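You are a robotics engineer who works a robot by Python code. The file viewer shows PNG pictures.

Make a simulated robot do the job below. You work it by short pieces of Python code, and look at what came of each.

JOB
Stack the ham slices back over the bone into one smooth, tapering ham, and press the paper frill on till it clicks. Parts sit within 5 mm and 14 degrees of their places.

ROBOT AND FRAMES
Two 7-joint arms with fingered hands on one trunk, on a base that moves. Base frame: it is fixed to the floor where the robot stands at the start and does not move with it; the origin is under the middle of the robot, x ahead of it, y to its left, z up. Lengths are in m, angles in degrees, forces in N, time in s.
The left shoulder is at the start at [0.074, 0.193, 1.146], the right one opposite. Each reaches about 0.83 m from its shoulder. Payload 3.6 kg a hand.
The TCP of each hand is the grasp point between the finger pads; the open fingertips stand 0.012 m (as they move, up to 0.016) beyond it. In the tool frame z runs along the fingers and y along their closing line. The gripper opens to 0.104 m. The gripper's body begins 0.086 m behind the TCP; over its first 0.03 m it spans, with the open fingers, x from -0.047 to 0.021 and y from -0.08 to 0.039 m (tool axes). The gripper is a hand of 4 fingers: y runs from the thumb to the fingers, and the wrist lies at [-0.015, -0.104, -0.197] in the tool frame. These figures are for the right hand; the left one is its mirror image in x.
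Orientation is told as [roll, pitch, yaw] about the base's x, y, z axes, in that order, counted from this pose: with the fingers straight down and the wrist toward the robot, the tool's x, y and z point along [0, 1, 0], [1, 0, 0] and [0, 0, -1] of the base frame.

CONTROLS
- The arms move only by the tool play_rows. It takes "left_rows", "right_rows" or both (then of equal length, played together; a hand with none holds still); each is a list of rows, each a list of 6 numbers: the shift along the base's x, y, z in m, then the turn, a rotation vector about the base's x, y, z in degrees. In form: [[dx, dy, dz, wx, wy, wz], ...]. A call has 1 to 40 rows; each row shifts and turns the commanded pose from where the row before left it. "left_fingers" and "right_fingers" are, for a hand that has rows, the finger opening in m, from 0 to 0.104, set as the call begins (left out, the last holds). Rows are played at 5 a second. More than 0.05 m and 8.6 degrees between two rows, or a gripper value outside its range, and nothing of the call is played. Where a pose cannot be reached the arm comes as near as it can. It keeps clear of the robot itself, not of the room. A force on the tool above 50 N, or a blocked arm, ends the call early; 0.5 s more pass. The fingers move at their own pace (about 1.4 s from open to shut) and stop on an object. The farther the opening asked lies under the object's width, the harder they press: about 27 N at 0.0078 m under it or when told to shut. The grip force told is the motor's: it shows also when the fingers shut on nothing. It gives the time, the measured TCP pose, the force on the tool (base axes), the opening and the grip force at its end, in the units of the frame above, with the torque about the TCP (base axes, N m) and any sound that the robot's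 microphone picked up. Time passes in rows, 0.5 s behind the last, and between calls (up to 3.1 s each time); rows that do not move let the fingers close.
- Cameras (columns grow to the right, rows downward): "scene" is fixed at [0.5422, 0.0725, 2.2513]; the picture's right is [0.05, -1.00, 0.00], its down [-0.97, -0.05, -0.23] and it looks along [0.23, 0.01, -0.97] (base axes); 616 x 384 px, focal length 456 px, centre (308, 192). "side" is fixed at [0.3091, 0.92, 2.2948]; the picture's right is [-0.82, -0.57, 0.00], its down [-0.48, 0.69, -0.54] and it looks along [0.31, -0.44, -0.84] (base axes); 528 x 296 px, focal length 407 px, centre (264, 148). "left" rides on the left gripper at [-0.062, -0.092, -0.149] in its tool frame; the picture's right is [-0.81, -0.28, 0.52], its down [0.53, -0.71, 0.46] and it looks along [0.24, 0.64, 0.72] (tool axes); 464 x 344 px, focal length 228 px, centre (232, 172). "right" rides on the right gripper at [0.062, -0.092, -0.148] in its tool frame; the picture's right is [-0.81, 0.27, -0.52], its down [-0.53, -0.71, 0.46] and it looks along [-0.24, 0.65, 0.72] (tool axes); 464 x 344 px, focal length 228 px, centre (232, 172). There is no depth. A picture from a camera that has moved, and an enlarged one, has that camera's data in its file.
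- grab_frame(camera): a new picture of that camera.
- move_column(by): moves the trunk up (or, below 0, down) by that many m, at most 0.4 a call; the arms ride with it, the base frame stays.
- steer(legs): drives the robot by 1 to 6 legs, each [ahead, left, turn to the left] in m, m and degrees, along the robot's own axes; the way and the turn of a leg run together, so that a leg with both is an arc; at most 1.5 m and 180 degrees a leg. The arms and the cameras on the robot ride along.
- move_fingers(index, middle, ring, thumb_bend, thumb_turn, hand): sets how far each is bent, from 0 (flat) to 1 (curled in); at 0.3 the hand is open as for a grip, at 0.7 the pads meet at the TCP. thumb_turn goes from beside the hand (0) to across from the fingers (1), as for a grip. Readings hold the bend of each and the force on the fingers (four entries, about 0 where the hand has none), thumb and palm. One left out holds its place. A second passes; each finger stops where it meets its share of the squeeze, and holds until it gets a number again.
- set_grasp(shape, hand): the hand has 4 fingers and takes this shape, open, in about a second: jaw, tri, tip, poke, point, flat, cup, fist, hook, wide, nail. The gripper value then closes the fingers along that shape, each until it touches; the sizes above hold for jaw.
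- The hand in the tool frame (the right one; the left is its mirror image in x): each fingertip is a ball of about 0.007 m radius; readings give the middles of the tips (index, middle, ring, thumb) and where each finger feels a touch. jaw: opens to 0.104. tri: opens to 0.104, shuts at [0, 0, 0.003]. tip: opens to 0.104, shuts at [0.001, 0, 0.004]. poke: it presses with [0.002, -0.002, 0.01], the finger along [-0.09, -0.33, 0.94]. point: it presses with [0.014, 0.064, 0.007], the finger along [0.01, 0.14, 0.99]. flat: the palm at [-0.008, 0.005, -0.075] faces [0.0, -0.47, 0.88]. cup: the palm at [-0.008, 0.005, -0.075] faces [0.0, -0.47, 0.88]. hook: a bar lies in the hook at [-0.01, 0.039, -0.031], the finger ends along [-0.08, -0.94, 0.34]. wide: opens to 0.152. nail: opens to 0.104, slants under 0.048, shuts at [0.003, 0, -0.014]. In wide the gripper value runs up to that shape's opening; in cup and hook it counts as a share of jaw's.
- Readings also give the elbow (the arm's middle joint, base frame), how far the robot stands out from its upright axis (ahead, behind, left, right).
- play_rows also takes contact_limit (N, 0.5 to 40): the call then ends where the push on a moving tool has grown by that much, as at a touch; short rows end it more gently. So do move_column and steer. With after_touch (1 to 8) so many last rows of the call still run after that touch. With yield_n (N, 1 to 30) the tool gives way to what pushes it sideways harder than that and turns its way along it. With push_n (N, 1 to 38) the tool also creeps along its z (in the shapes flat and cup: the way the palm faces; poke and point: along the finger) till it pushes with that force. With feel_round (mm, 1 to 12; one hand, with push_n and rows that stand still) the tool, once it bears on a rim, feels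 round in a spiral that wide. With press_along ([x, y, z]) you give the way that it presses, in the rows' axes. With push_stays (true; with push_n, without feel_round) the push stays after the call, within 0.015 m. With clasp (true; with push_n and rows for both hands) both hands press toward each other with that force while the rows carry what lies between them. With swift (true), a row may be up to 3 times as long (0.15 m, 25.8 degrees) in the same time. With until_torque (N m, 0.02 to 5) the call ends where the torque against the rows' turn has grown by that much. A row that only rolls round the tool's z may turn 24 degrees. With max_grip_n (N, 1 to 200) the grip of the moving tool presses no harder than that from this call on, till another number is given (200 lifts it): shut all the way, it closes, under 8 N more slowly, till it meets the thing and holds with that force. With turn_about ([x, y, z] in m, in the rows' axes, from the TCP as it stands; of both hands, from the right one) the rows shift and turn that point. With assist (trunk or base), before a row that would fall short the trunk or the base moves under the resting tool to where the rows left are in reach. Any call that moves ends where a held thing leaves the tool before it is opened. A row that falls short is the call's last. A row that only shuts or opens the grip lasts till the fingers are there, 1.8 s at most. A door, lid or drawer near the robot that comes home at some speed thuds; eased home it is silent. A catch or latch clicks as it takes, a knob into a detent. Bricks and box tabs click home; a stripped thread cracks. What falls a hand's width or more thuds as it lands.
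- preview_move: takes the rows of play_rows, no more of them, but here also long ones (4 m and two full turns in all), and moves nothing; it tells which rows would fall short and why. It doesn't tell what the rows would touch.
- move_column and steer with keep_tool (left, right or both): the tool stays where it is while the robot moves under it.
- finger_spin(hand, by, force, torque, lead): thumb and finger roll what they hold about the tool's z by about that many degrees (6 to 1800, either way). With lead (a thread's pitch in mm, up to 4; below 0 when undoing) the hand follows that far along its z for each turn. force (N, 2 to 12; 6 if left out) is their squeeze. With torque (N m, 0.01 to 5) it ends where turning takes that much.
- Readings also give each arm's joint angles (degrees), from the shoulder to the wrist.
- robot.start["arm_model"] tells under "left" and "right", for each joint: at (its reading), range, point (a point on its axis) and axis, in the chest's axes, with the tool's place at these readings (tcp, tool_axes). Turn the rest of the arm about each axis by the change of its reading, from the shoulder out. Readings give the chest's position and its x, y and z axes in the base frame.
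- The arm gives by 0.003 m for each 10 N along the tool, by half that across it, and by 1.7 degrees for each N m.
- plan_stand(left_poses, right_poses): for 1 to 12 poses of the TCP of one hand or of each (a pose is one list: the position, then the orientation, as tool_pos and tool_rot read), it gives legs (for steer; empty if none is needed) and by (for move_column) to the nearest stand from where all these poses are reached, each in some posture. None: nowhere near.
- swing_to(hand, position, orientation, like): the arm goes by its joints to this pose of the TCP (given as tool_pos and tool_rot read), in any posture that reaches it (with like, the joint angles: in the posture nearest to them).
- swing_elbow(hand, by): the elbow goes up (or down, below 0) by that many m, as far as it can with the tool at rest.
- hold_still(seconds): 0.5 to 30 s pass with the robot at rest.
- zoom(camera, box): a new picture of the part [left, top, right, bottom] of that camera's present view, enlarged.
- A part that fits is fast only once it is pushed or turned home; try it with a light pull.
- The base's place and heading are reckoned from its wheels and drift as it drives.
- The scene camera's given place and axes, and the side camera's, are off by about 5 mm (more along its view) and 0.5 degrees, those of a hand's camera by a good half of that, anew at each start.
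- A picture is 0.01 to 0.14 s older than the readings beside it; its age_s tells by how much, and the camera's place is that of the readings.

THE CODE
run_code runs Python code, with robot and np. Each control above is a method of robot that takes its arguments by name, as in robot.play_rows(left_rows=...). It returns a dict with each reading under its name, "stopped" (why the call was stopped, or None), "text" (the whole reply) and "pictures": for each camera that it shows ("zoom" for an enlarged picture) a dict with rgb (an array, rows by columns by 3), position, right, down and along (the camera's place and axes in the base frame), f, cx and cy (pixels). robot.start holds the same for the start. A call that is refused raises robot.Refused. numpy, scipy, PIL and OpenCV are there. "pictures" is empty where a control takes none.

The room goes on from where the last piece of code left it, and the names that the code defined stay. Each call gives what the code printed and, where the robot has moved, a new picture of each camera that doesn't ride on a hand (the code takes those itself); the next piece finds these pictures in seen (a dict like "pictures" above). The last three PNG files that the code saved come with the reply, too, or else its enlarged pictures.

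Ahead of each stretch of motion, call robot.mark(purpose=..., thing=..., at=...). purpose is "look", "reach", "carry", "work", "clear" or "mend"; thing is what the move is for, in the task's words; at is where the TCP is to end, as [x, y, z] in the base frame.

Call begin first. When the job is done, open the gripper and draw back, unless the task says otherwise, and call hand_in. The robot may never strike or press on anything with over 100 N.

Request:
begin()

```text
The code runs in /workdir/runs/start0.
time: 0.0
left_tool_pos: [0.3396, 0.3716, 1.1128]
left_tool_rot: [0.0, 0.0, 0.0]
left_contact_force: [-0.8, 0.5, -0.6]
left_ft_torque: [0.02, 0.0, -0.01]
left_gripper_width: 0.1039
left_grasp_force: 0.0
left_shape: jaw
left_bend: [0.3, 0.3, 0.3, 0.3, 0.97]
left_finger forces: [0.1, 0.0, 0.0, 0.0, 0.0, 0.0]
left_fingertips: [[-0.0063, 0.0582, 0.0026], [0.0115, 0.0593, 0.0041], [0.0284, 0.06, 0.0001], [-0.0002, -0.0596, 0.0022]]
left_joint angles: [16.1, 76.5, 63.7, 131.5, 91.7, -104.8, 30.3]
left_elbow: [0.0794, 0.5036, 1.099]
right_tool_pos: [0.3533, 0.0377, 1.1486]
right_tool_rot: [-0.1, 0.1, 0.1]
right_contact_force: [0.0, -0.1, -0.4]
right_ft_torque: [-0.03, -0.01, -0.03]
right_gripper_width: 0.1035
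right_grasp_force: 0.0
right_shape: jaw
right_bend: [0.3, 0.3, 0.3, 0.3, 0.97]
right_finger forces: [0.0, 0.0, 0.0, 0.0, 0.1, 0.0]
right_fingertips: [[0.006, 0.0576, 0.0034], [-0.0111, 0.0592, 0.0037], [-0.0278, 0.059, -0.0002], [0.0003, -0.059, 0.0015]]
right_joint angles: [142.2, 13.2, -65.6, 122.3, -91.4, 115.2, -74.2]
right_elbow: [0.3562, -0.2405, 1.2754]
trunk travel left (down, up): [-0.379, 0.157]
robot x, y, heading: [-0.0013, 0.0014, 0.1]
stands out: [0.433, 0.265, 0.57, 0.309]
chest position: [0.0564, 0.0002, 1.1559]
chest axes: [[0.8678, 0.0, -0.4969], [0.0, 1.0, 0.0], [0.4969, 0.0, 0.8678]]
at 0 s; pictures: scene, side
```

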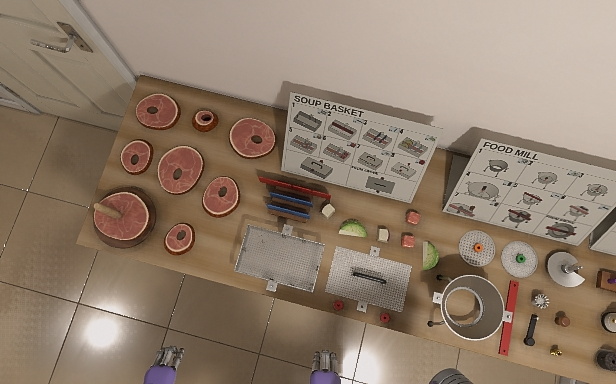

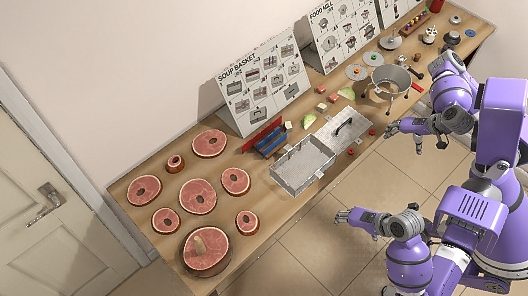

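```python
from PIL import Image
print(robot.start.keys())
for k,v in robot.start['pictures'].items():
    print(k,{a:b for a,b in v.items() if a!='rgb'})
z1=robot.zoom(camera='scene',box=[80,75,290,275])
z2=robot.zoom(camera='side',box=[110,115,280,290])
for z in (z1,z2):
    p=z['pictures']['zoom']; print(p['rgb'].shape,{a:b for a,b in p.items() if a!='rgb'})
print(robot.start['arm_model'])
```

```text
dict_keys(['stopped', 'text', 'time', 'left_tool_pos', 'left_tool_rot', 'left_contact_force', 'left_ft_torque', 'left_gripper_width', 'left_grasp_force', 'left_shape', 'left_bend', 'left_finger forces', 'left_fingertips', 'left_joint angles', 'left_elbow', 'right_tool_pos', 'right_tool_rot', 'right_contact_force', 'right_ft_torque', 'right_gripper_width', 'right_grasp_force', 'right_shape', 'right_bend', 'right_finger forces', 'right_fingertips', 'right_joint angles', 'right_elbow', 'trunk travel left (down, up)', 'robot x, y, heading', 'stands out', 'chest position', 'chest axes', 'pictures', 'arm_model'])
scene {'position': array([0.5422, 0.0725, 2.2513]), 'right': array([ 0.0525, -0.9986,  0.    ]), 'down': array([-0.9722, -0.0511, -0.2286]), 'along': array([ 0.2283,  0.012 , -0.9735]), 'f': 456.2, 'cx': 308.0, 'cy': 192.0, 'age_s': 0.024}
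right {'position': array([0.261 , 0.0979, 1.2969]), 'right': array([ 0.2738, -0.8097,  0.519 ]), 'down': array([-0.7136, -0.5328, -0.4548]), 'along': array([ 0.6448, -0.2458, -0.7237]), 'f': 228.4, 'cx': 232.0, 'cy': 172.0, 'age_s': 0.047}
left {'position': array([0.247 , 0.3113, 1.2618]), 'right': array([-0.2741, -0.81  , -0.5184]), 'down': array([-0.714 ,  0.5326, -0.4545]), 'along': array([ 0.6443,  0.2456, -0.7243]), 'f': 228.4, 'cx': 232.0, 'cy': 172.0, 'age_s': 0.034}
side {'position': array([0.3091, 0.92  , 2.2948]), 'right': array([-0.8233, -0.5676,  0.    ]), 'down': array([-0.4777,  0.6928, -0.5402]), 'along': array([ 0.3066, -0.4447, -0.8415]), 'f': 406.6, 'cx': 264.0, 'cy': 148.0, 'age_s': 0.05}
(384, 616, 3) {'position': array([0.5422, 0.0725, 2.2513]), 'right': array([ 0.0525, -0.9986,  0.    ]), 'down': array([-0.9722, -0.0511, -0.2286]), 'along': array([ 0.2283,  0.012 , -0.9735]), 'f': 876.0, 'cx': 544.2, 'cy': 224.6, 'age_s': 0.024}
(296, 528, 3) {'position': array([0.3091, 0.92  , 2.2948]), 'right': array([-0.8233, -0.5676,  0.    ]), 'down': array([-0.4777,  0.6928, -0.5402]), 'along': array([ 0.3066, -0.4447, -0.8415]), 'f': 687.8, 'cx': 380.7, 'cy': 55.8, 'age_s': 0.05}
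{'left': {'at': [16.11, 76.52, 63.74, 131.48, 91.7, -104.79, 30.26], 'range': [[-66.0, 170.0], [-23.0, 147.0], [-147.0, 147.0], [2.0, 144.0], [-164.0, 164.0], [-115.0, 115.0], [-172.0, 172.0]], 'point': [[0.02, 0.1246, 0.0], [0.02, 0.1926, 0.0], [0.0261, 0.2836, -0.021], [0.0455, 0.5021, -0.0419], [0.0592, 0.4825, 0.0518], [0.0776, 0.387, 0.2218], [0.1282, 0.387, 0.2001]], 'axis': [[0.0, -1.0, 0.0], [0.9607, 0.0, 0.2775], [-0.0647, -0.9724, 0.224], [0.981, -0.1032, -0.1644], [-0.0943, 0.4874, -0.8681], [-0.1987, -0.8636, -0.4633], [-0.9191, 0.0001, 0.394]], 'slides': [False, False, False, False, False, False, False], 'tcp': [0.2663, 0.372, 0.1025], 'tool_axes': [[0.0002, 1.0, 0.0001], [0.8678, -0.0002, 0.4969], [0.4969, 0.0, -0.8678]]}, 'right': {'at': [142.18, 13.16, -65.65, 122.33, -91.43, 115.16, -74.21], 'range': [[-66.0, 170.0], [-23.0, 147.0], [-147.0, 147.0], [2.0, 144.0], [-164.0, 164.0], [-115.0, 115.0], [-172.0, 172.0]], 'point': [[0.02, -0.1246, 0.0], [0.02, -0.1926, 0.0], [0.0759, -0.2139, 0.072], [0.2005, -0.2378, 0.2521], [0.1672, -0.1493, 0.2721], [0.0718, 0.0214, 0.2605], [0.1224, 0.0213, 0.2389]], 'axis': [[0.0, -1.0, 0.0], [0.79, 0.0, -0.6131], [0.597, -0.2277, 0.7692], [-0.7773, -0.4015, 0.4844], [-0.4871, 0.8713, -0.0593], [-0.3787, -0.2719, -0.8847], [0.9194, -0.0008, -0.3934]], 'slides': [False, False, False, False, False, False, False], 'tcp': [0.2606, 0.0362, 0.1414], 'tool_axes': [[0.0008, 1.0, -0.0001], [0.8675, -0.0006, 0.4975], [0.4975, -0.0005, -0.8675]]}}
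at 0 s; pictures: 002_zoom.png, 003_zoom.png
```

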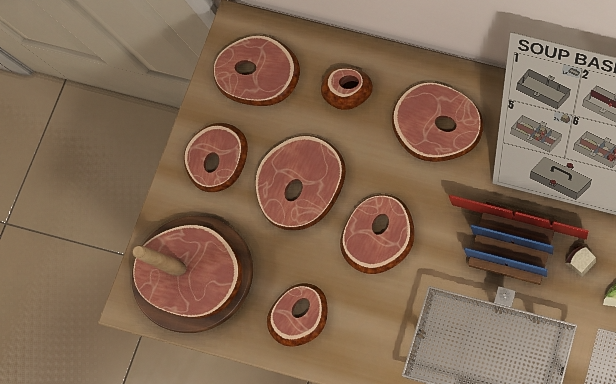

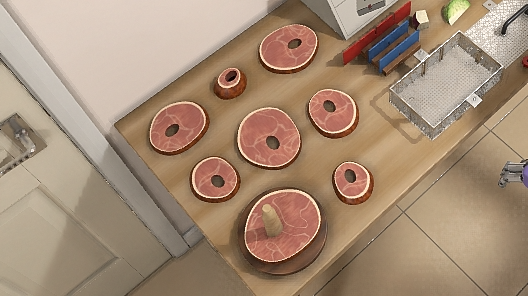

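```python
def Z(cam,box,name=None,scale=1):
    z=robot.zoom(camera=cam,box=box)['pictures']['zoom']
    if name:
        im=Image.fromarray(z['rgb'])
        if scale!=1: im=im.resize((int(im.width*scale),int(im.height*scale)),Image.LANCZOS)
        im.save(name)
    return z
a=Z('scene',[230,150,440,330],'a.png',2)
b=Z('scene',[410,200,616,384],'b.png',2)
c=Z('side',[340,0,500,110],'c.png',2)
```

```text
at 0 s; pictures: a.png, b.png, c.png
```

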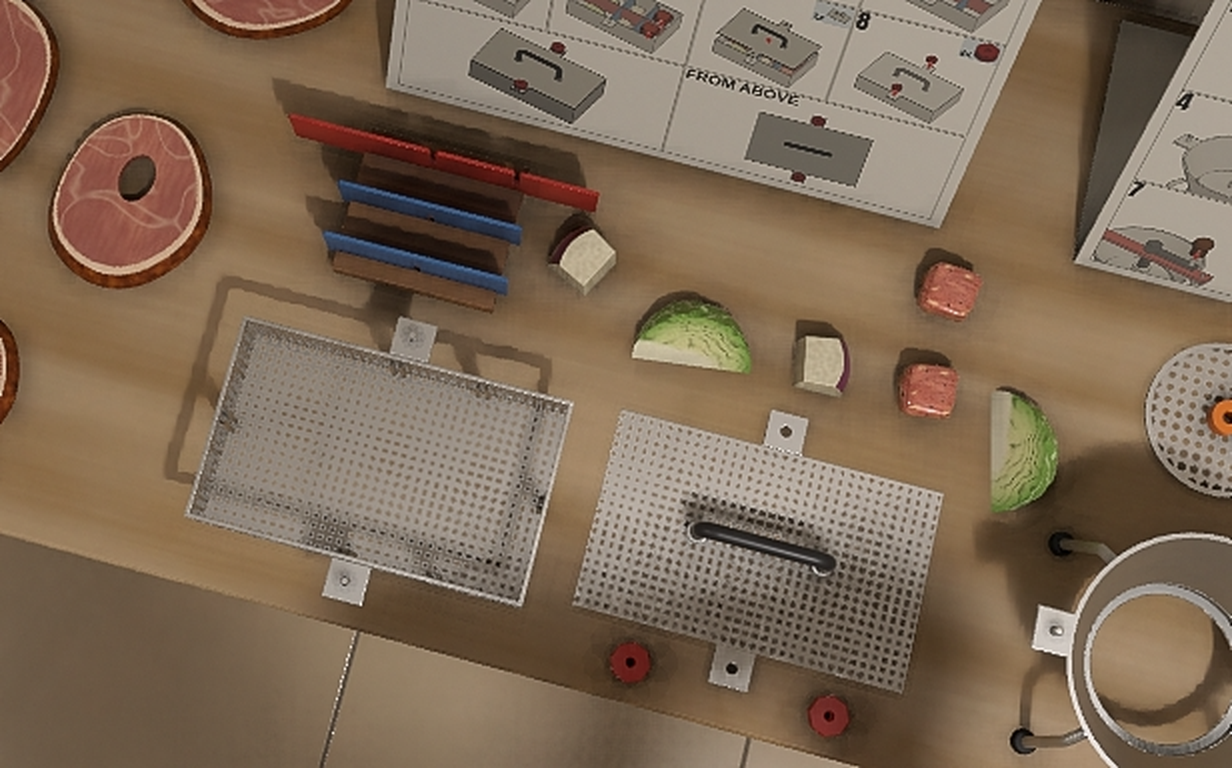

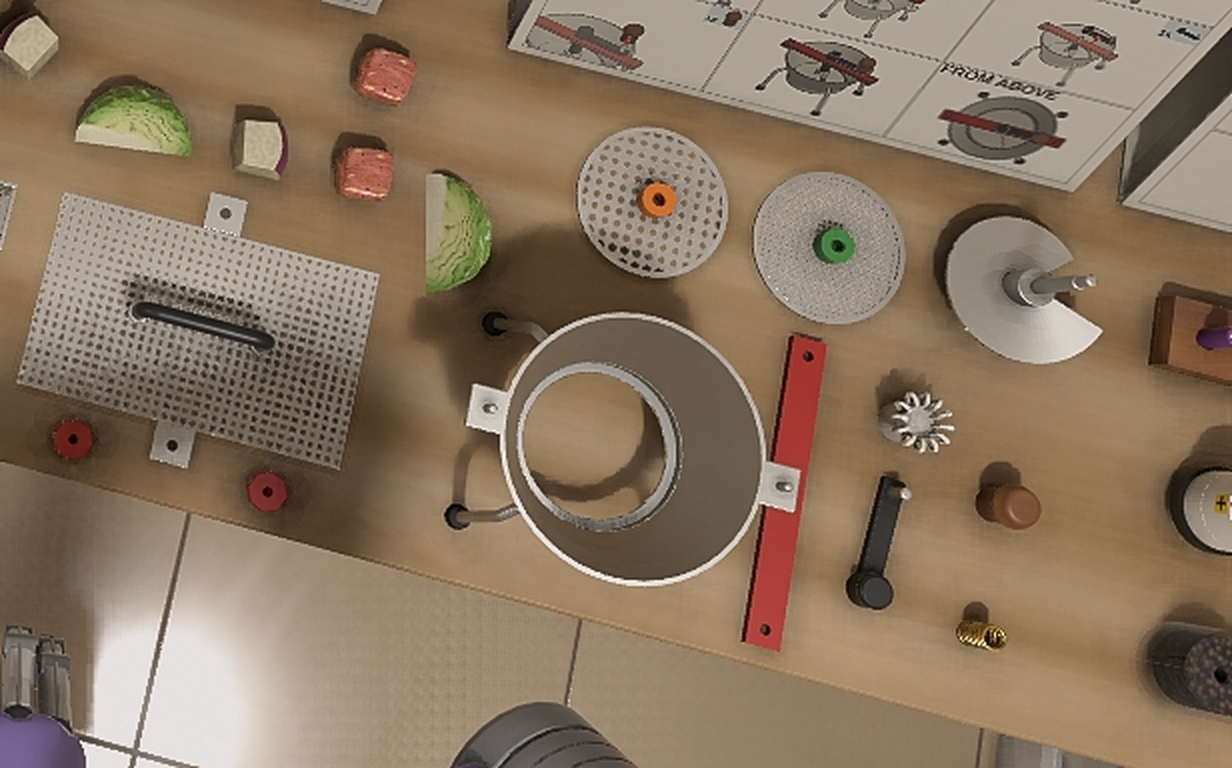

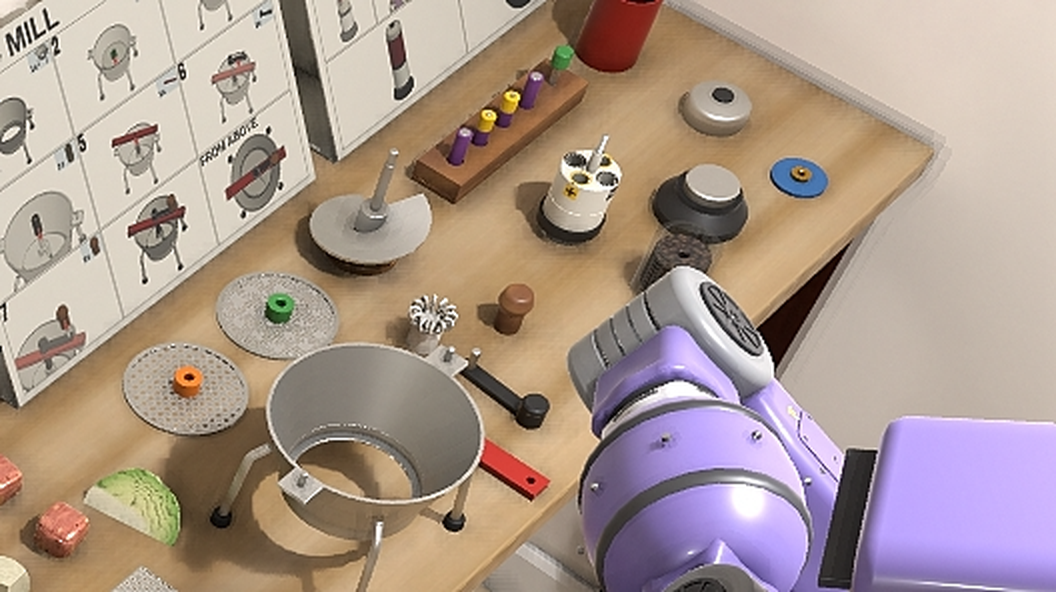

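```python
a=Z('scene',[491,268,593,332],'a.png',2)
b=Z('side',[362,34,450,83],'b.png',2)
c=Z('scene',[75,185,177,249],'c.png',2)
print(a['f'],b['f'])
```

```text
2737.4 2439.8
at 0 s; pictures: a.png, b.png, c.png
```

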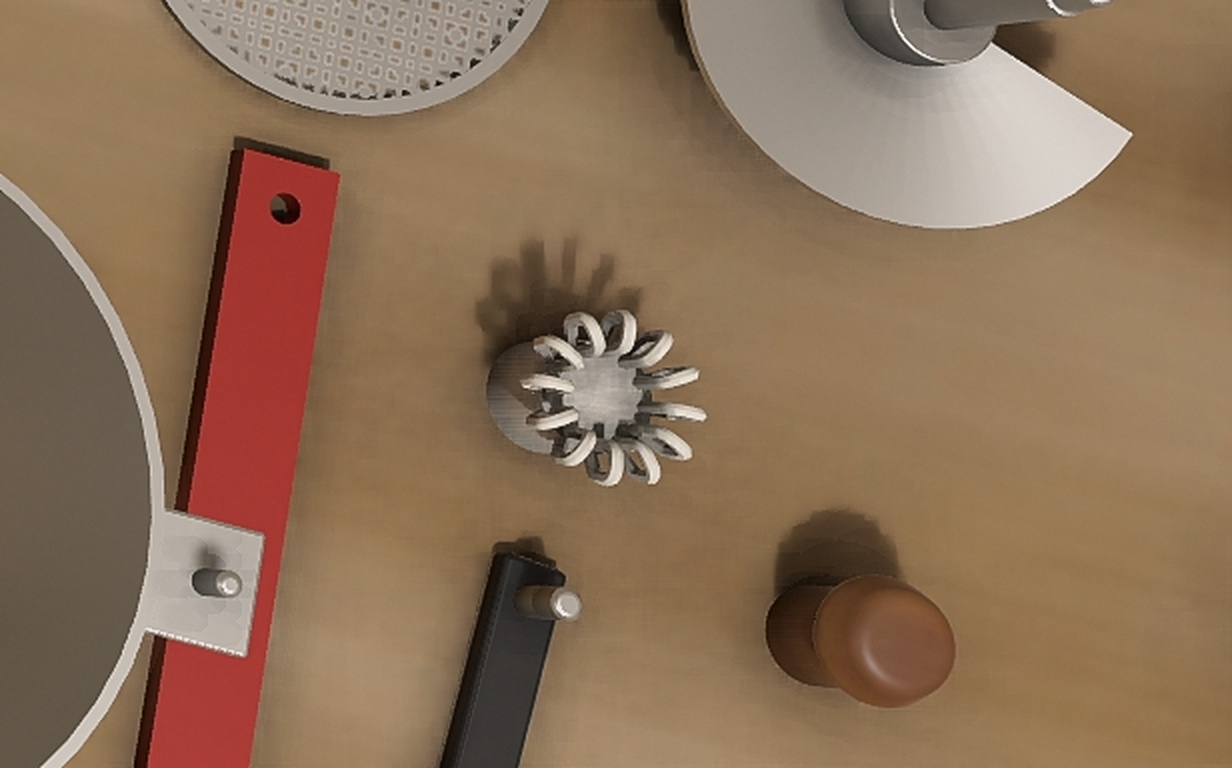

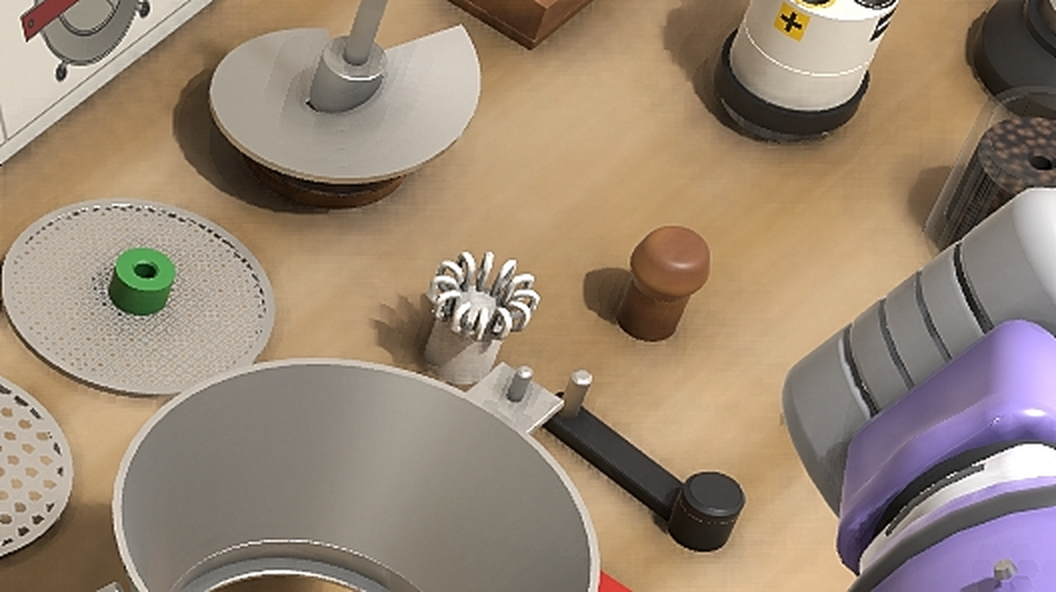

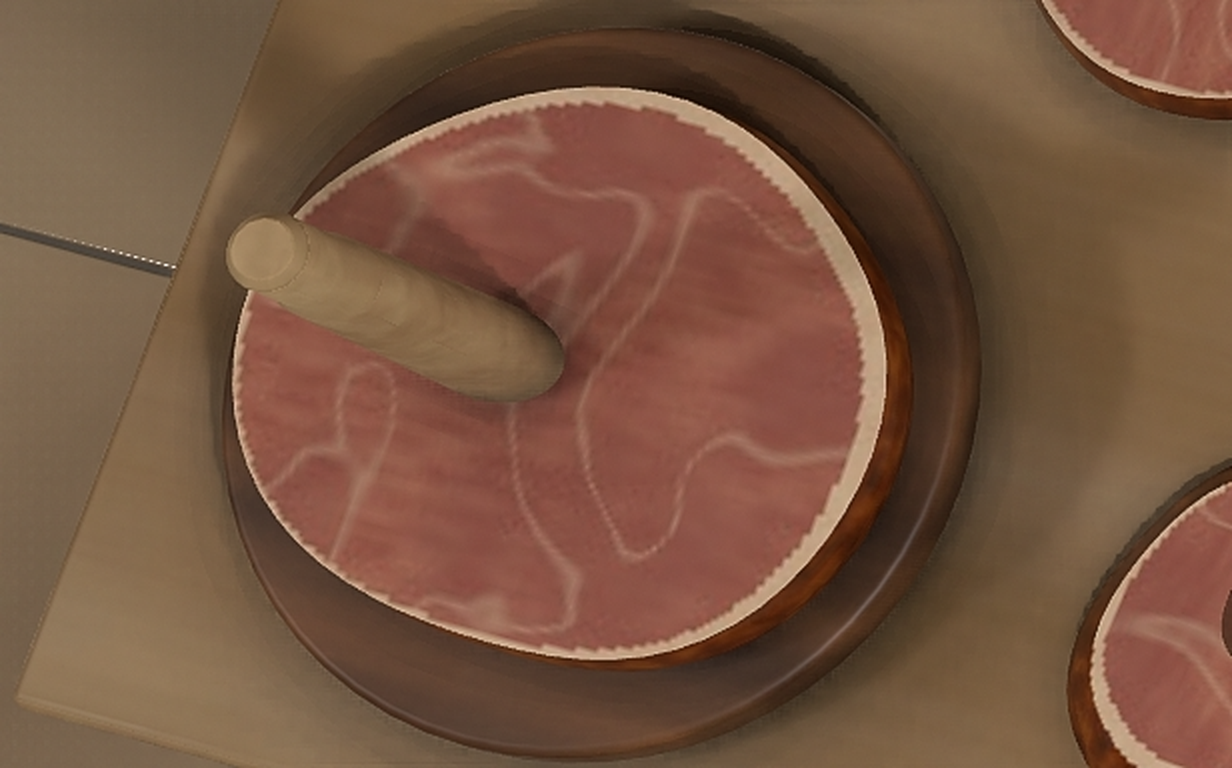

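```python
a=Z('side',[160,222,260,282],'a.png',2)
l=robot.grab_frame(camera='left')['pictures']['left']
r=robot.grab_frame(camera='right')['pictures']['right']
Image.fromarray(l['rgb']).resize((928,688),Image.LANCZOS).save('b.png')
Image.fromarray(r['rgb']).resize((928,688),Image.LANCZOS).save('c.png')
```

```text
at 0 s; pictures: a.png, b.png, c.png
```

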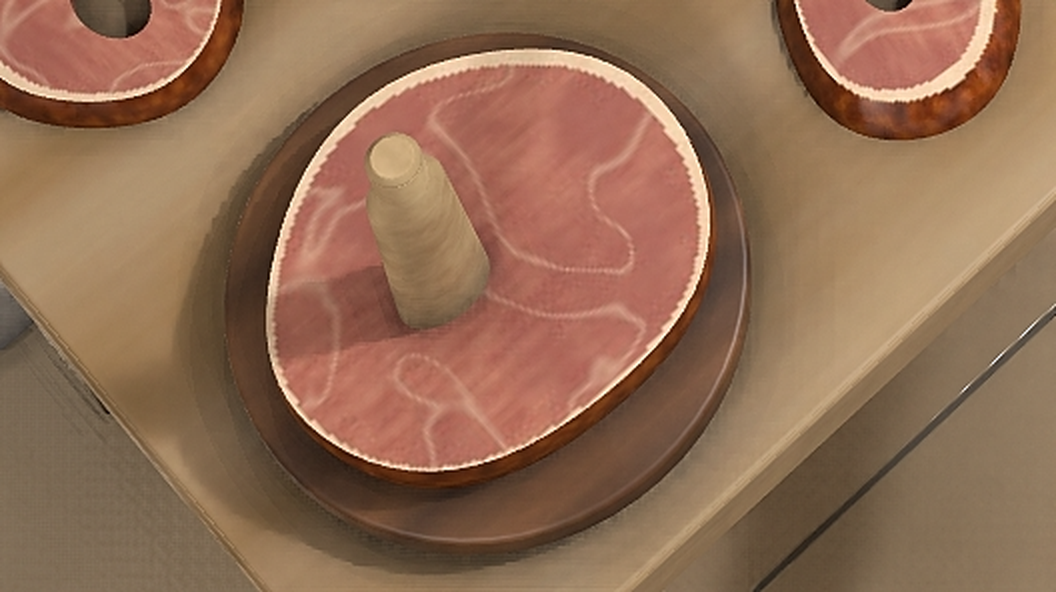

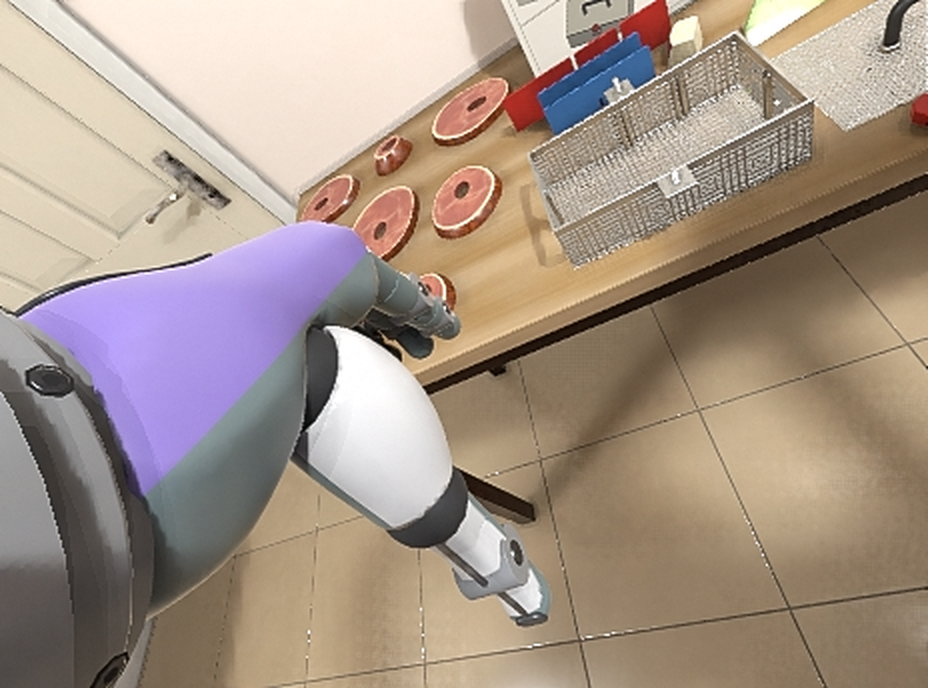

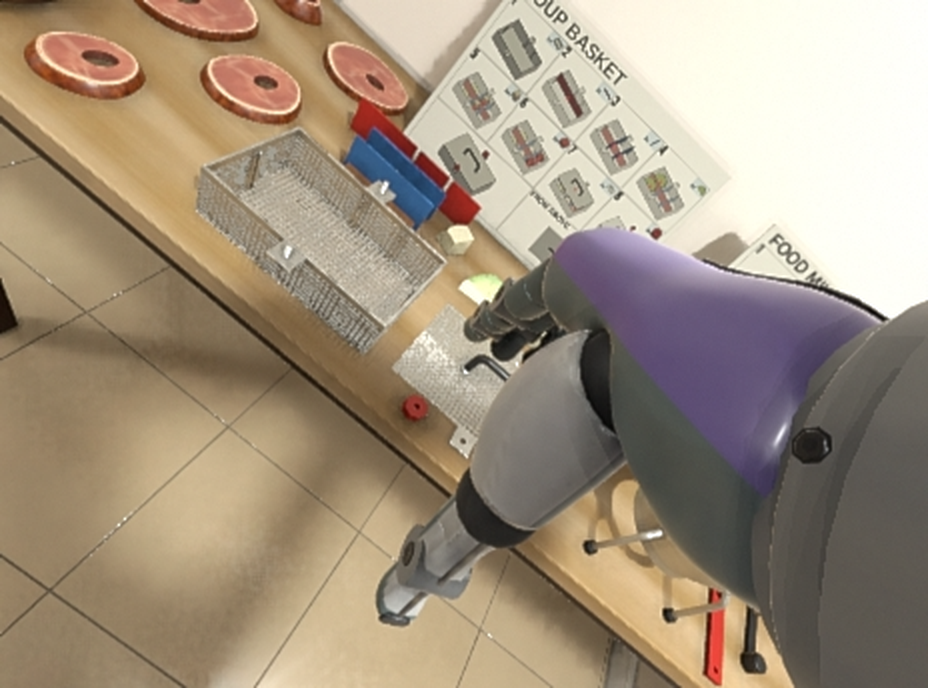

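```python
import cv2, pickle
def ray(c,u,v):
    d=np.array(c['along'])+np.array(c['right'])*(u-c['cx'])/c['f']+np.array(c['down'])*(v-c['cy'])/c['f']
    return d/np.linalg.norm(d)
def proj(c,P):
    P=np.atleast_2d(P)-np.array(c['position'])
    z=P@np.array(c['along'])
    return np.stack([c['cx']+c['f']*(P@np.array(c['right']))/z, c['cy']+c['f']*(P@np.array(c['down']))/z],1)
def onz(c,uv,z):
    uv=np.atleast_2d(uv).astype(float)
    d=np.array(c['along'])[None]+np.outer((uv[:,0]-c['cx'])/c['f'],c['right'])+np.outer((uv[:,1]-c['cy'])/c['f'],c['down'])
    p=np.array(c['position']); t=(z-p[2])/d[:,2]
    return p+d*t[:,None]
def tri(obs):
    A=np.zeros((3,3));b=np.zeros(3)
    for c,u,v in obs:
        d=ray(c,u,v);M=np.eye(3)-np.outer(d,d);A+=M;b+=M@np.array(c['position'])
    P=np.linalg.solve(A,b)
    return P,[np.linalg.norm(np.cross(P-np.array(c['position']),ray(c,u,v))) for c,u,v in obs]
SC=robot.start['pictures']['scene'];SD=robot.start['pictures']['side']
px={'A':((157,111),(144,190)),'B':((205,120),(175,163)),'C':((252,137),(209,143)),'D':((137,157),(166,220)),'E':((180,169),(198,196)),'F':((221,196),(235,181)),'G':((179,239),(247,221)),'O':((122,216),(207,250))}
ZP={}
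for k,(s,d) in px.items():
    a=Z('scene',[s[0]-51,s[1]-32,s[0]+51,s[1]+32]); b=Z('side',[d[0]-44,d[1]-25,d[0]+44,d[1]+25])
    ZP[k]=(a,b)
def sheet(keys,name):
    rows=[]
    for k in keys:
        a,b=ZP[k]
        A=a['rgb'][:,100:516]; B=cv2.resize(b['rgb'][:,70:458],None,fx=384/296,fy=384/296,interpolation=cv2.INTER_CUBIC)
        im=np.ascontiguousarray(np.hstack([A,B])); cv2.putText(im,k,(10,30),0,1,(255,255,255),2); rows.append(im)
    Image.fromarray(np.vstack(rows)).save(name)
sheet('ABC','a.png');sheet('DEF','b.png');sheet('GO','c.png')
```

```text
at 0 s; pictures: a.png, b.png, c.png
```

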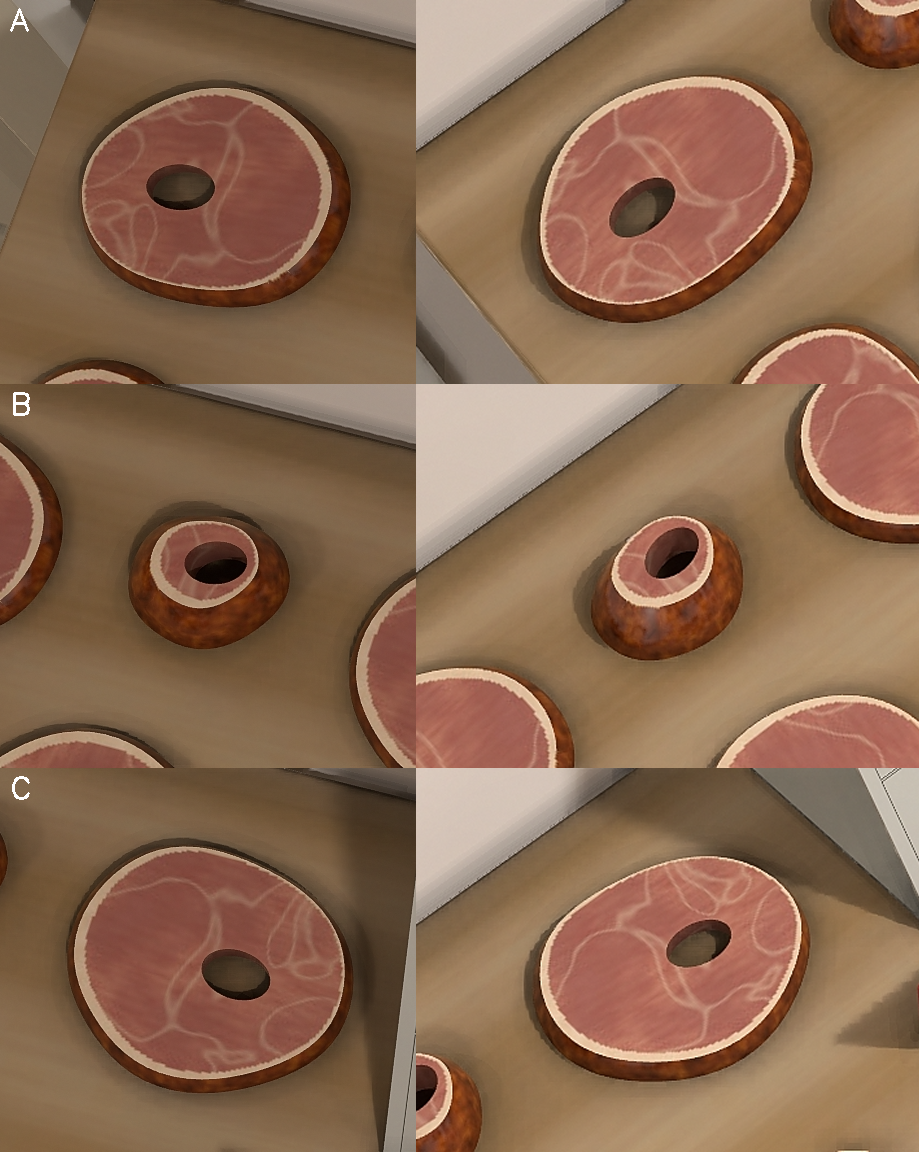

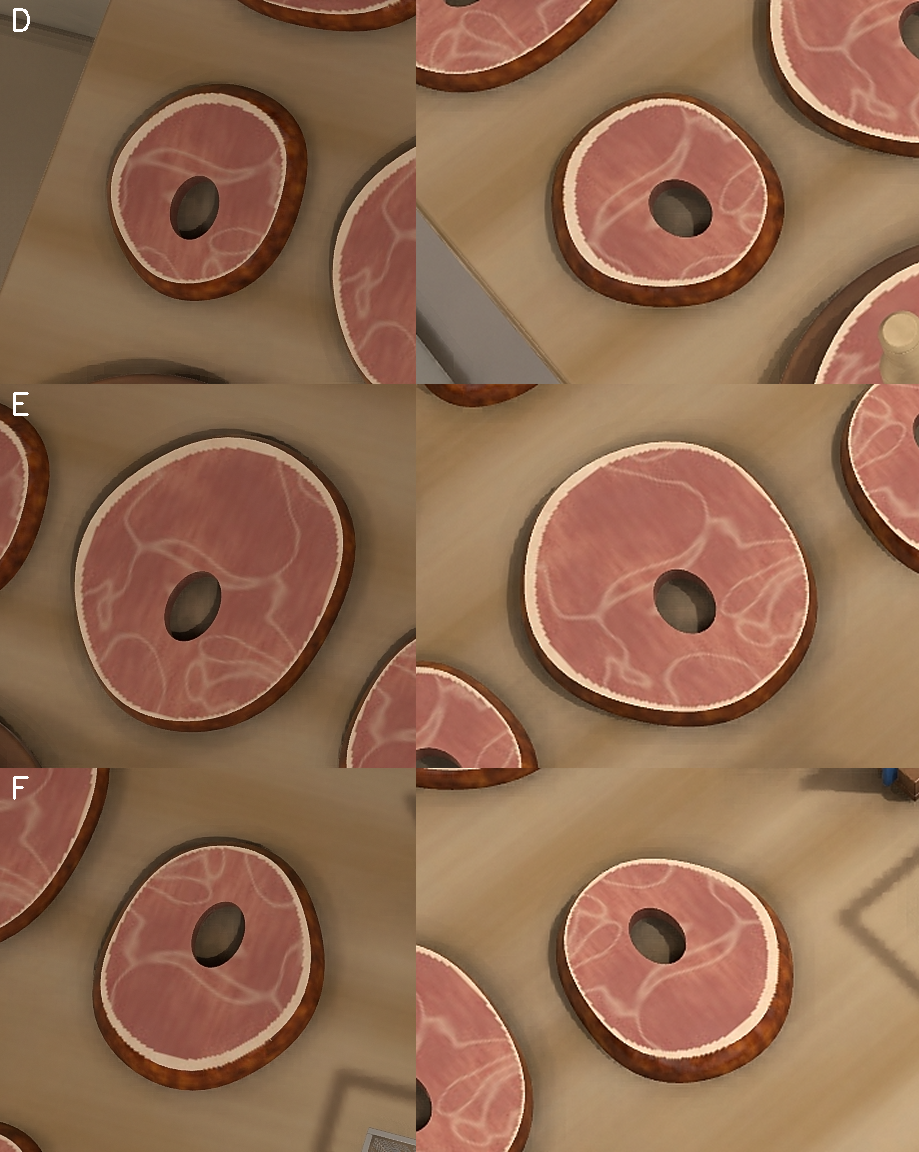

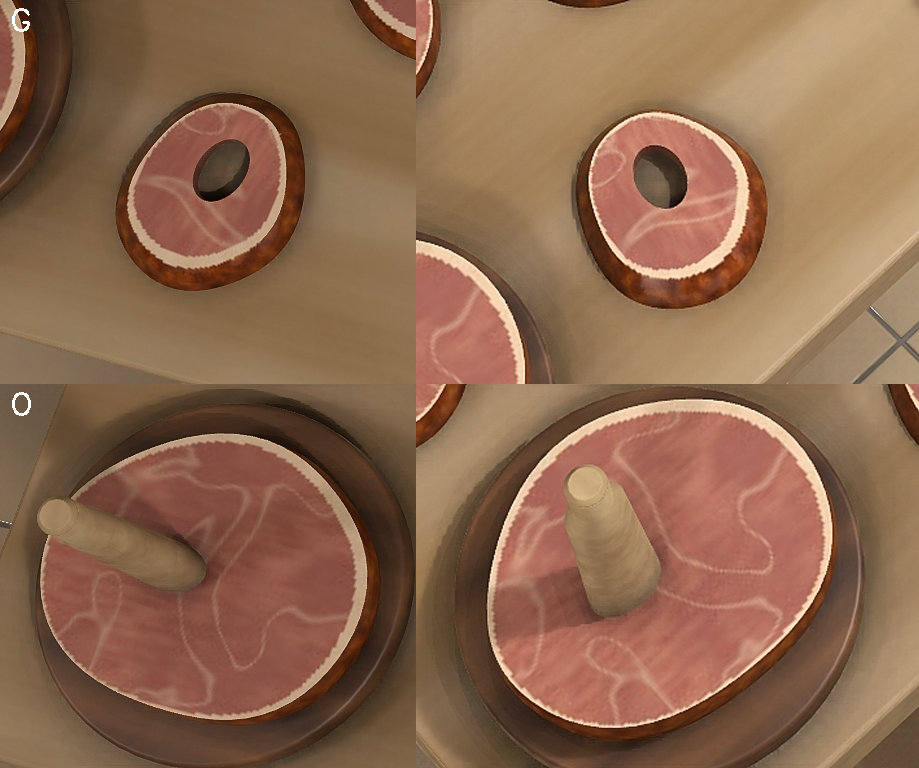

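```python
from scipy import ndimage as ndi, optimize as opt
for k in 'A':
    for c in ZP[k]:
        im=c['rgb']; h=im.shape[0]//2
        print([tuple(int(t) for t in im[h,x]) for x in range(im.shape[1]//2+70,im.shape[1]//2+160,4)])
def segtop(c,seed=None):
    im=cv2.GaussianBlur(c['rgb'].astype(np.float32),(0,0),0.7)
    R,G,B=im[...,0],im[...,1],im[...,2]
    meat=(R-G>30)&((G-B)<0.30*(R-G))&(R>95)
    return meat
fig=[]
for k in 'ABCDEFGO':
    row=[]
    for c in ZP[k]:
        m=segtop(c).astype(np.uint8)*255
        row.append(cv2.resize(m,(308,192)))
    fig.append(np.hstack(row))
Image.fromarray(np.hstack([np.vstack(fig[:4]),np.vstack(fig[4:])])).save('a.png')
```

```text
[(128, 73, 62), (125, 70, 59), (126, 70, 59), (125, 70, 59), (124, 68, 58), (124, 70, 58), (124, 68, 59), (123, 68, 58), (123, 70, 58), (123, 71, 60), (124, 72, 61), (178, 144, 118), (173, 145, 115), (179, 149, 124), (84, 45, 31), (87, 41, 22), (77, 33, 11), (67, 27, 7), (67, 36, 16), (84, 63, 43), (87, 66, 45), (100, 76, 52), (107, 83, 56)]
[(160, 93, 81), (162, 94, 81), (159, 93, 80), (164, 96, 82), (148, 93, 72), (234, 205, 174), (114, 52, 26), (121, 56, 25), (117, 56, 25), (108, 55, 24), (124, 101, 76), (136, 109, 82), (142, 114, 85), (148, 119, 90), (154, 124, 93), (162, 131, 98), (161, 130, 98), (163, 135, 102), (166, 137, 105), (168, 137, 105), (167, 138, 105), (170, 140, 107), (172, 141, 106)]
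at 0 s; pictures: a.png
```

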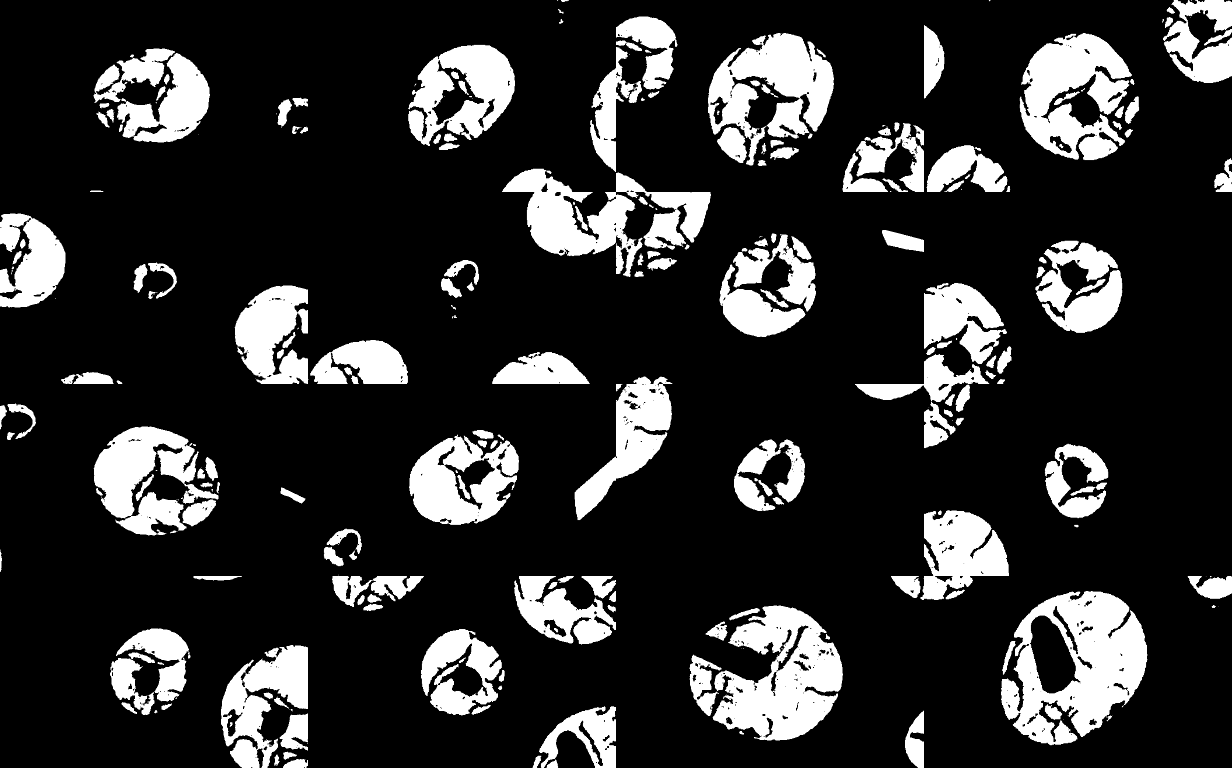

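```python
def samp(im,pts): return ndi.map_coordinates(im,[pts[...,1],pts[...,0]],order=1,mode='nearest')
def fourfit(th,r,n=6,it=5):
    X=np.stack([np.ones_like(th)]+[f(j*th) for j in range(1,n+1) for f in (np.cos,np.sin)],1)
    w=np.ones_like(r)
    for _ in range(it):
        co=np.linalg.lstsq(X*w[:,None],r*w,rcond=None)[0]; e=r-X@co
        s=1.5*np.median(abs(e))+1e-6; w=(abs(e)<2.5*s).astype(float)
    return X@co,w>0
def topcontour(c,ctr=None,rng=(-3,16)):
    im=c['rgb'].astype(np.float32); H,W=im.shape[:2]
    m=ndi.binary_closing(segtop(c),iterations=5)
    lab,n=ndi.label(m)
    if ctr is None: ctr=(W/2,H/2)
    best=min([i for i in range(1,n+1) if (lab==i).sum()>500],key=lambda i:np.linalg.norm(np.array(ndi.center_of_mass(lab==i))[::-1]-ctr))
    pts=np.argwhere(lab==best)[:,::-1].astype(np.int32); hull=cv2.convexHull(pts)
    hm=np.zeros((H,W),np.uint8); cv2.fillConvexPoly(hm,hull,1)
    c0=np.array(ndi.center_of_mass(hm))[::-1]
    th=np.linspace(0,2*np.pi,180,endpoint=False); rr=np.arange(0,260,0.25)
    g=cv2.GaussianBlur(im[...,1]+im[...,2],(0,0),0.7); out=[]
    for t in th:
        p=c0+rr[:,None]*[np.cos(t),np.sin(t)]
        r0=rr[samp(hm.astype(float),p)>0.5].max()
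        d=np.gradient(samp(g,p)); s=(rr>r0+rng[0])&(rr<r0+rng[1])
        out.append(rr[s][np.argmin(d[s])])
    r,ok=fourfit(th,np.array(out))
    return c0+r[:,None]*np.stack([np.cos(th),np.sin(th)],1)+0.5
def ell(p,n=90):
    t=np.linspace(0,2*np.pi,n,endpoint=False); x,y,a,b,ph=p
    R=np.array([[np.cos(ph),-np.sin(ph)],[np.sin(ph),np.cos(ph)]])
    P=np.stack([a*np.cos(t),b*np.sin(t)],1)@R.T+[x,y]
    N=np.stack([b*np.cos(t),a*np.sin(t)],1)@R.T; N/=np.linalg.norm(N,axis=1)[:,None]
    return P,N
def holefit(c,p0):
    g=cv2.GaussianBlur(c['rgb'][...,0].astype(np.float32),(0,0),0.8); g=np.log(g+30)
    p=np.array(p0,float)
    for w in (7,4,2.5):
        P,N=ell(p); s=np.arange(-w,w+.01,0.25)
        Q=P[:,None]+N[:,None]*s[None,:,None]; d=np.gradient(samp(g,Q),axis=1)
        E=P+N*s[np.argmax(d,1)][:,None]
        def res(q):
            R=np.array([[np.cos(q[4]),-np.sin(q[4])],[np.sin(q[4]),np.cos(q[4])]])
            L=(E-q[:2])@R; return (np.hypot(L[:,0]/q[2],L[:,1]/q[3])-1)*np.sqrt(q[2]*q[3])
        p=opt.least_squares(res,p,loss='cauchy',f_scale=0.5).x
    return ell(p)[0]+0.5
hin={'A':((181,187,34,23,0),(642,207,38,25,-40)),'B':((216,563-384,31,21,0),(672,553-384,30,21,-40)),'C':((236,974-768,35,24,20),(699,943-768,35,21,-25)),
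'D':((195,207,33,23,-70),(680,208,34,26,35)),'E':((193,606-384,37,25,-60),(685,601-384,35,27,50)),'F':((218,934-768,35,23,-60),(657,936-768,32,24,45)),'G':((221,170,35,23,-52),(660,177,34,24,62))}
TOP={};HOLE={};vis=[]
s_=296/384
for k in 'ABCDEFGO':
    TOP[k]=[topcontour(c) for c in ZP[k]]
    if k!='O':
        a,b=hin[k]
        HOLE[k]=[holefit(ZP[k][0],[a[0]+100,a[1],a[2],a[3],np.radians(a[4])]),holefit(ZP[k][1],[(b[0]-416)*s_+70,b[1]*s_,b[2]*s_,b[3]*s_,np.radians(b[4])])]
    row=[]
    for i in (0,1):
        im=ZP[k][i]['rgb'].copy()
        for C in [TOP[k][i]]+([HOLE[k][i]] if k!='O' else []):
            for p in C[::2]: im[int(p[1]),int(p[0])]=(0,255,0)
        row.append(im[:,100:516] if i==0 else cv2.resize(im[:,70:458],None,fx=1/s_,fy=1/s_))
    vis.append(np.hstack(row))
Image.fromarray(np.hstack([np.vstack(vis[:2]),np.vstack(vis[2:4])])).save('a.png')
Image.fromarray(np.hstack([np.vstack(vis[4:6]),np.vstack(vis[6:])])).save('b.png')
def cen(P):
    x,y=P[:,0],P[:,1];x1,y1=np.roll(x,-1),np.roll(y,-1);cr=x*y1-x1*y;A=cr.sum()/2
    return np.array([((x+x1)*cr).sum(),((y+y1)*cr).sum()])/(6*A),abs(A)
for k in 'OECAFDGB':
    f=lambda z:cen(onz(ZP[k][0],TOP[k][0],z[0]))[0]-cen(onz(ZP[k][1],TOP[k][1],z[0]))[0]
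    r=opt.least_squares(f,[0.8]); z=r.x[0]
    print(k,round(z,4),r.fun.round(4),[(cen(onz(ZP[k][i],TOP[k][i],z))[0].round(4),round(2*np.sqrt(cen(onz(ZP[k][i],TOP[k][i],z))[1]/np.pi),4)) for i in (0,1)])
```

```text
code7:43: RuntimeWarning: invalid value encountered in sqrt
  L=(E-q[:2])@R; return (np.hypot(L[:,0]/q[2],L[:,1]/q[3])-1)*np.sqrt(q[2]*q[3])
O 0.9003 [0.0053 0.0014] [(array([0.7556, 0.6437]), np.float64(0.1526)), (array([0.7503, 0.6423]), np.float64(0.1543))]
E 0.8708 [0.0053 0.0013] [(array([0.9191, 0.496 ]), np.float64(0.1458)), (array([0.9137, 0.4947]), np.float64(0.1466))]
C 0.8731 [0.005  0.0013] [(array([1.0343, 0.2776]), np.float64(0.1364)), (array([1.0293, 0.2764]), np.float64(0.1372))]
A 0.8702 [0.0042 0.001 ] [(array([1.111, 0.593]), np.float64(0.1255)), (array([1.1068, 0.5919]), np.float64(0.1262))]
F 0.872 [0.0059 0.0015] [(array([0.8396, 0.3584]), np.float64(0.1125)), (array([0.8337, 0.3569]), np.float64(0.1132))]
D 0.8696 [0.0049 0.0012] [(array([0.9543, 0.6414]), np.float64(0.0978)), (array([0.9495, 0.6402]), np.float64(0.0984))]
G 0.8708 [0.0064 0.0016] [(array([0.702 , 0.4724]), np.float64(0.0812)), (array([0.6956, 0.4707]), np.float64(0.0817))]
B 0.8855 [0.0044 0.0011] [(array([1.0884, 0.4331]), np.float64(0.0534)), (array([1.0839, 0.432 ]), np.float64(0.0538))]
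at 0 s; pictures: a.png, b.png
```

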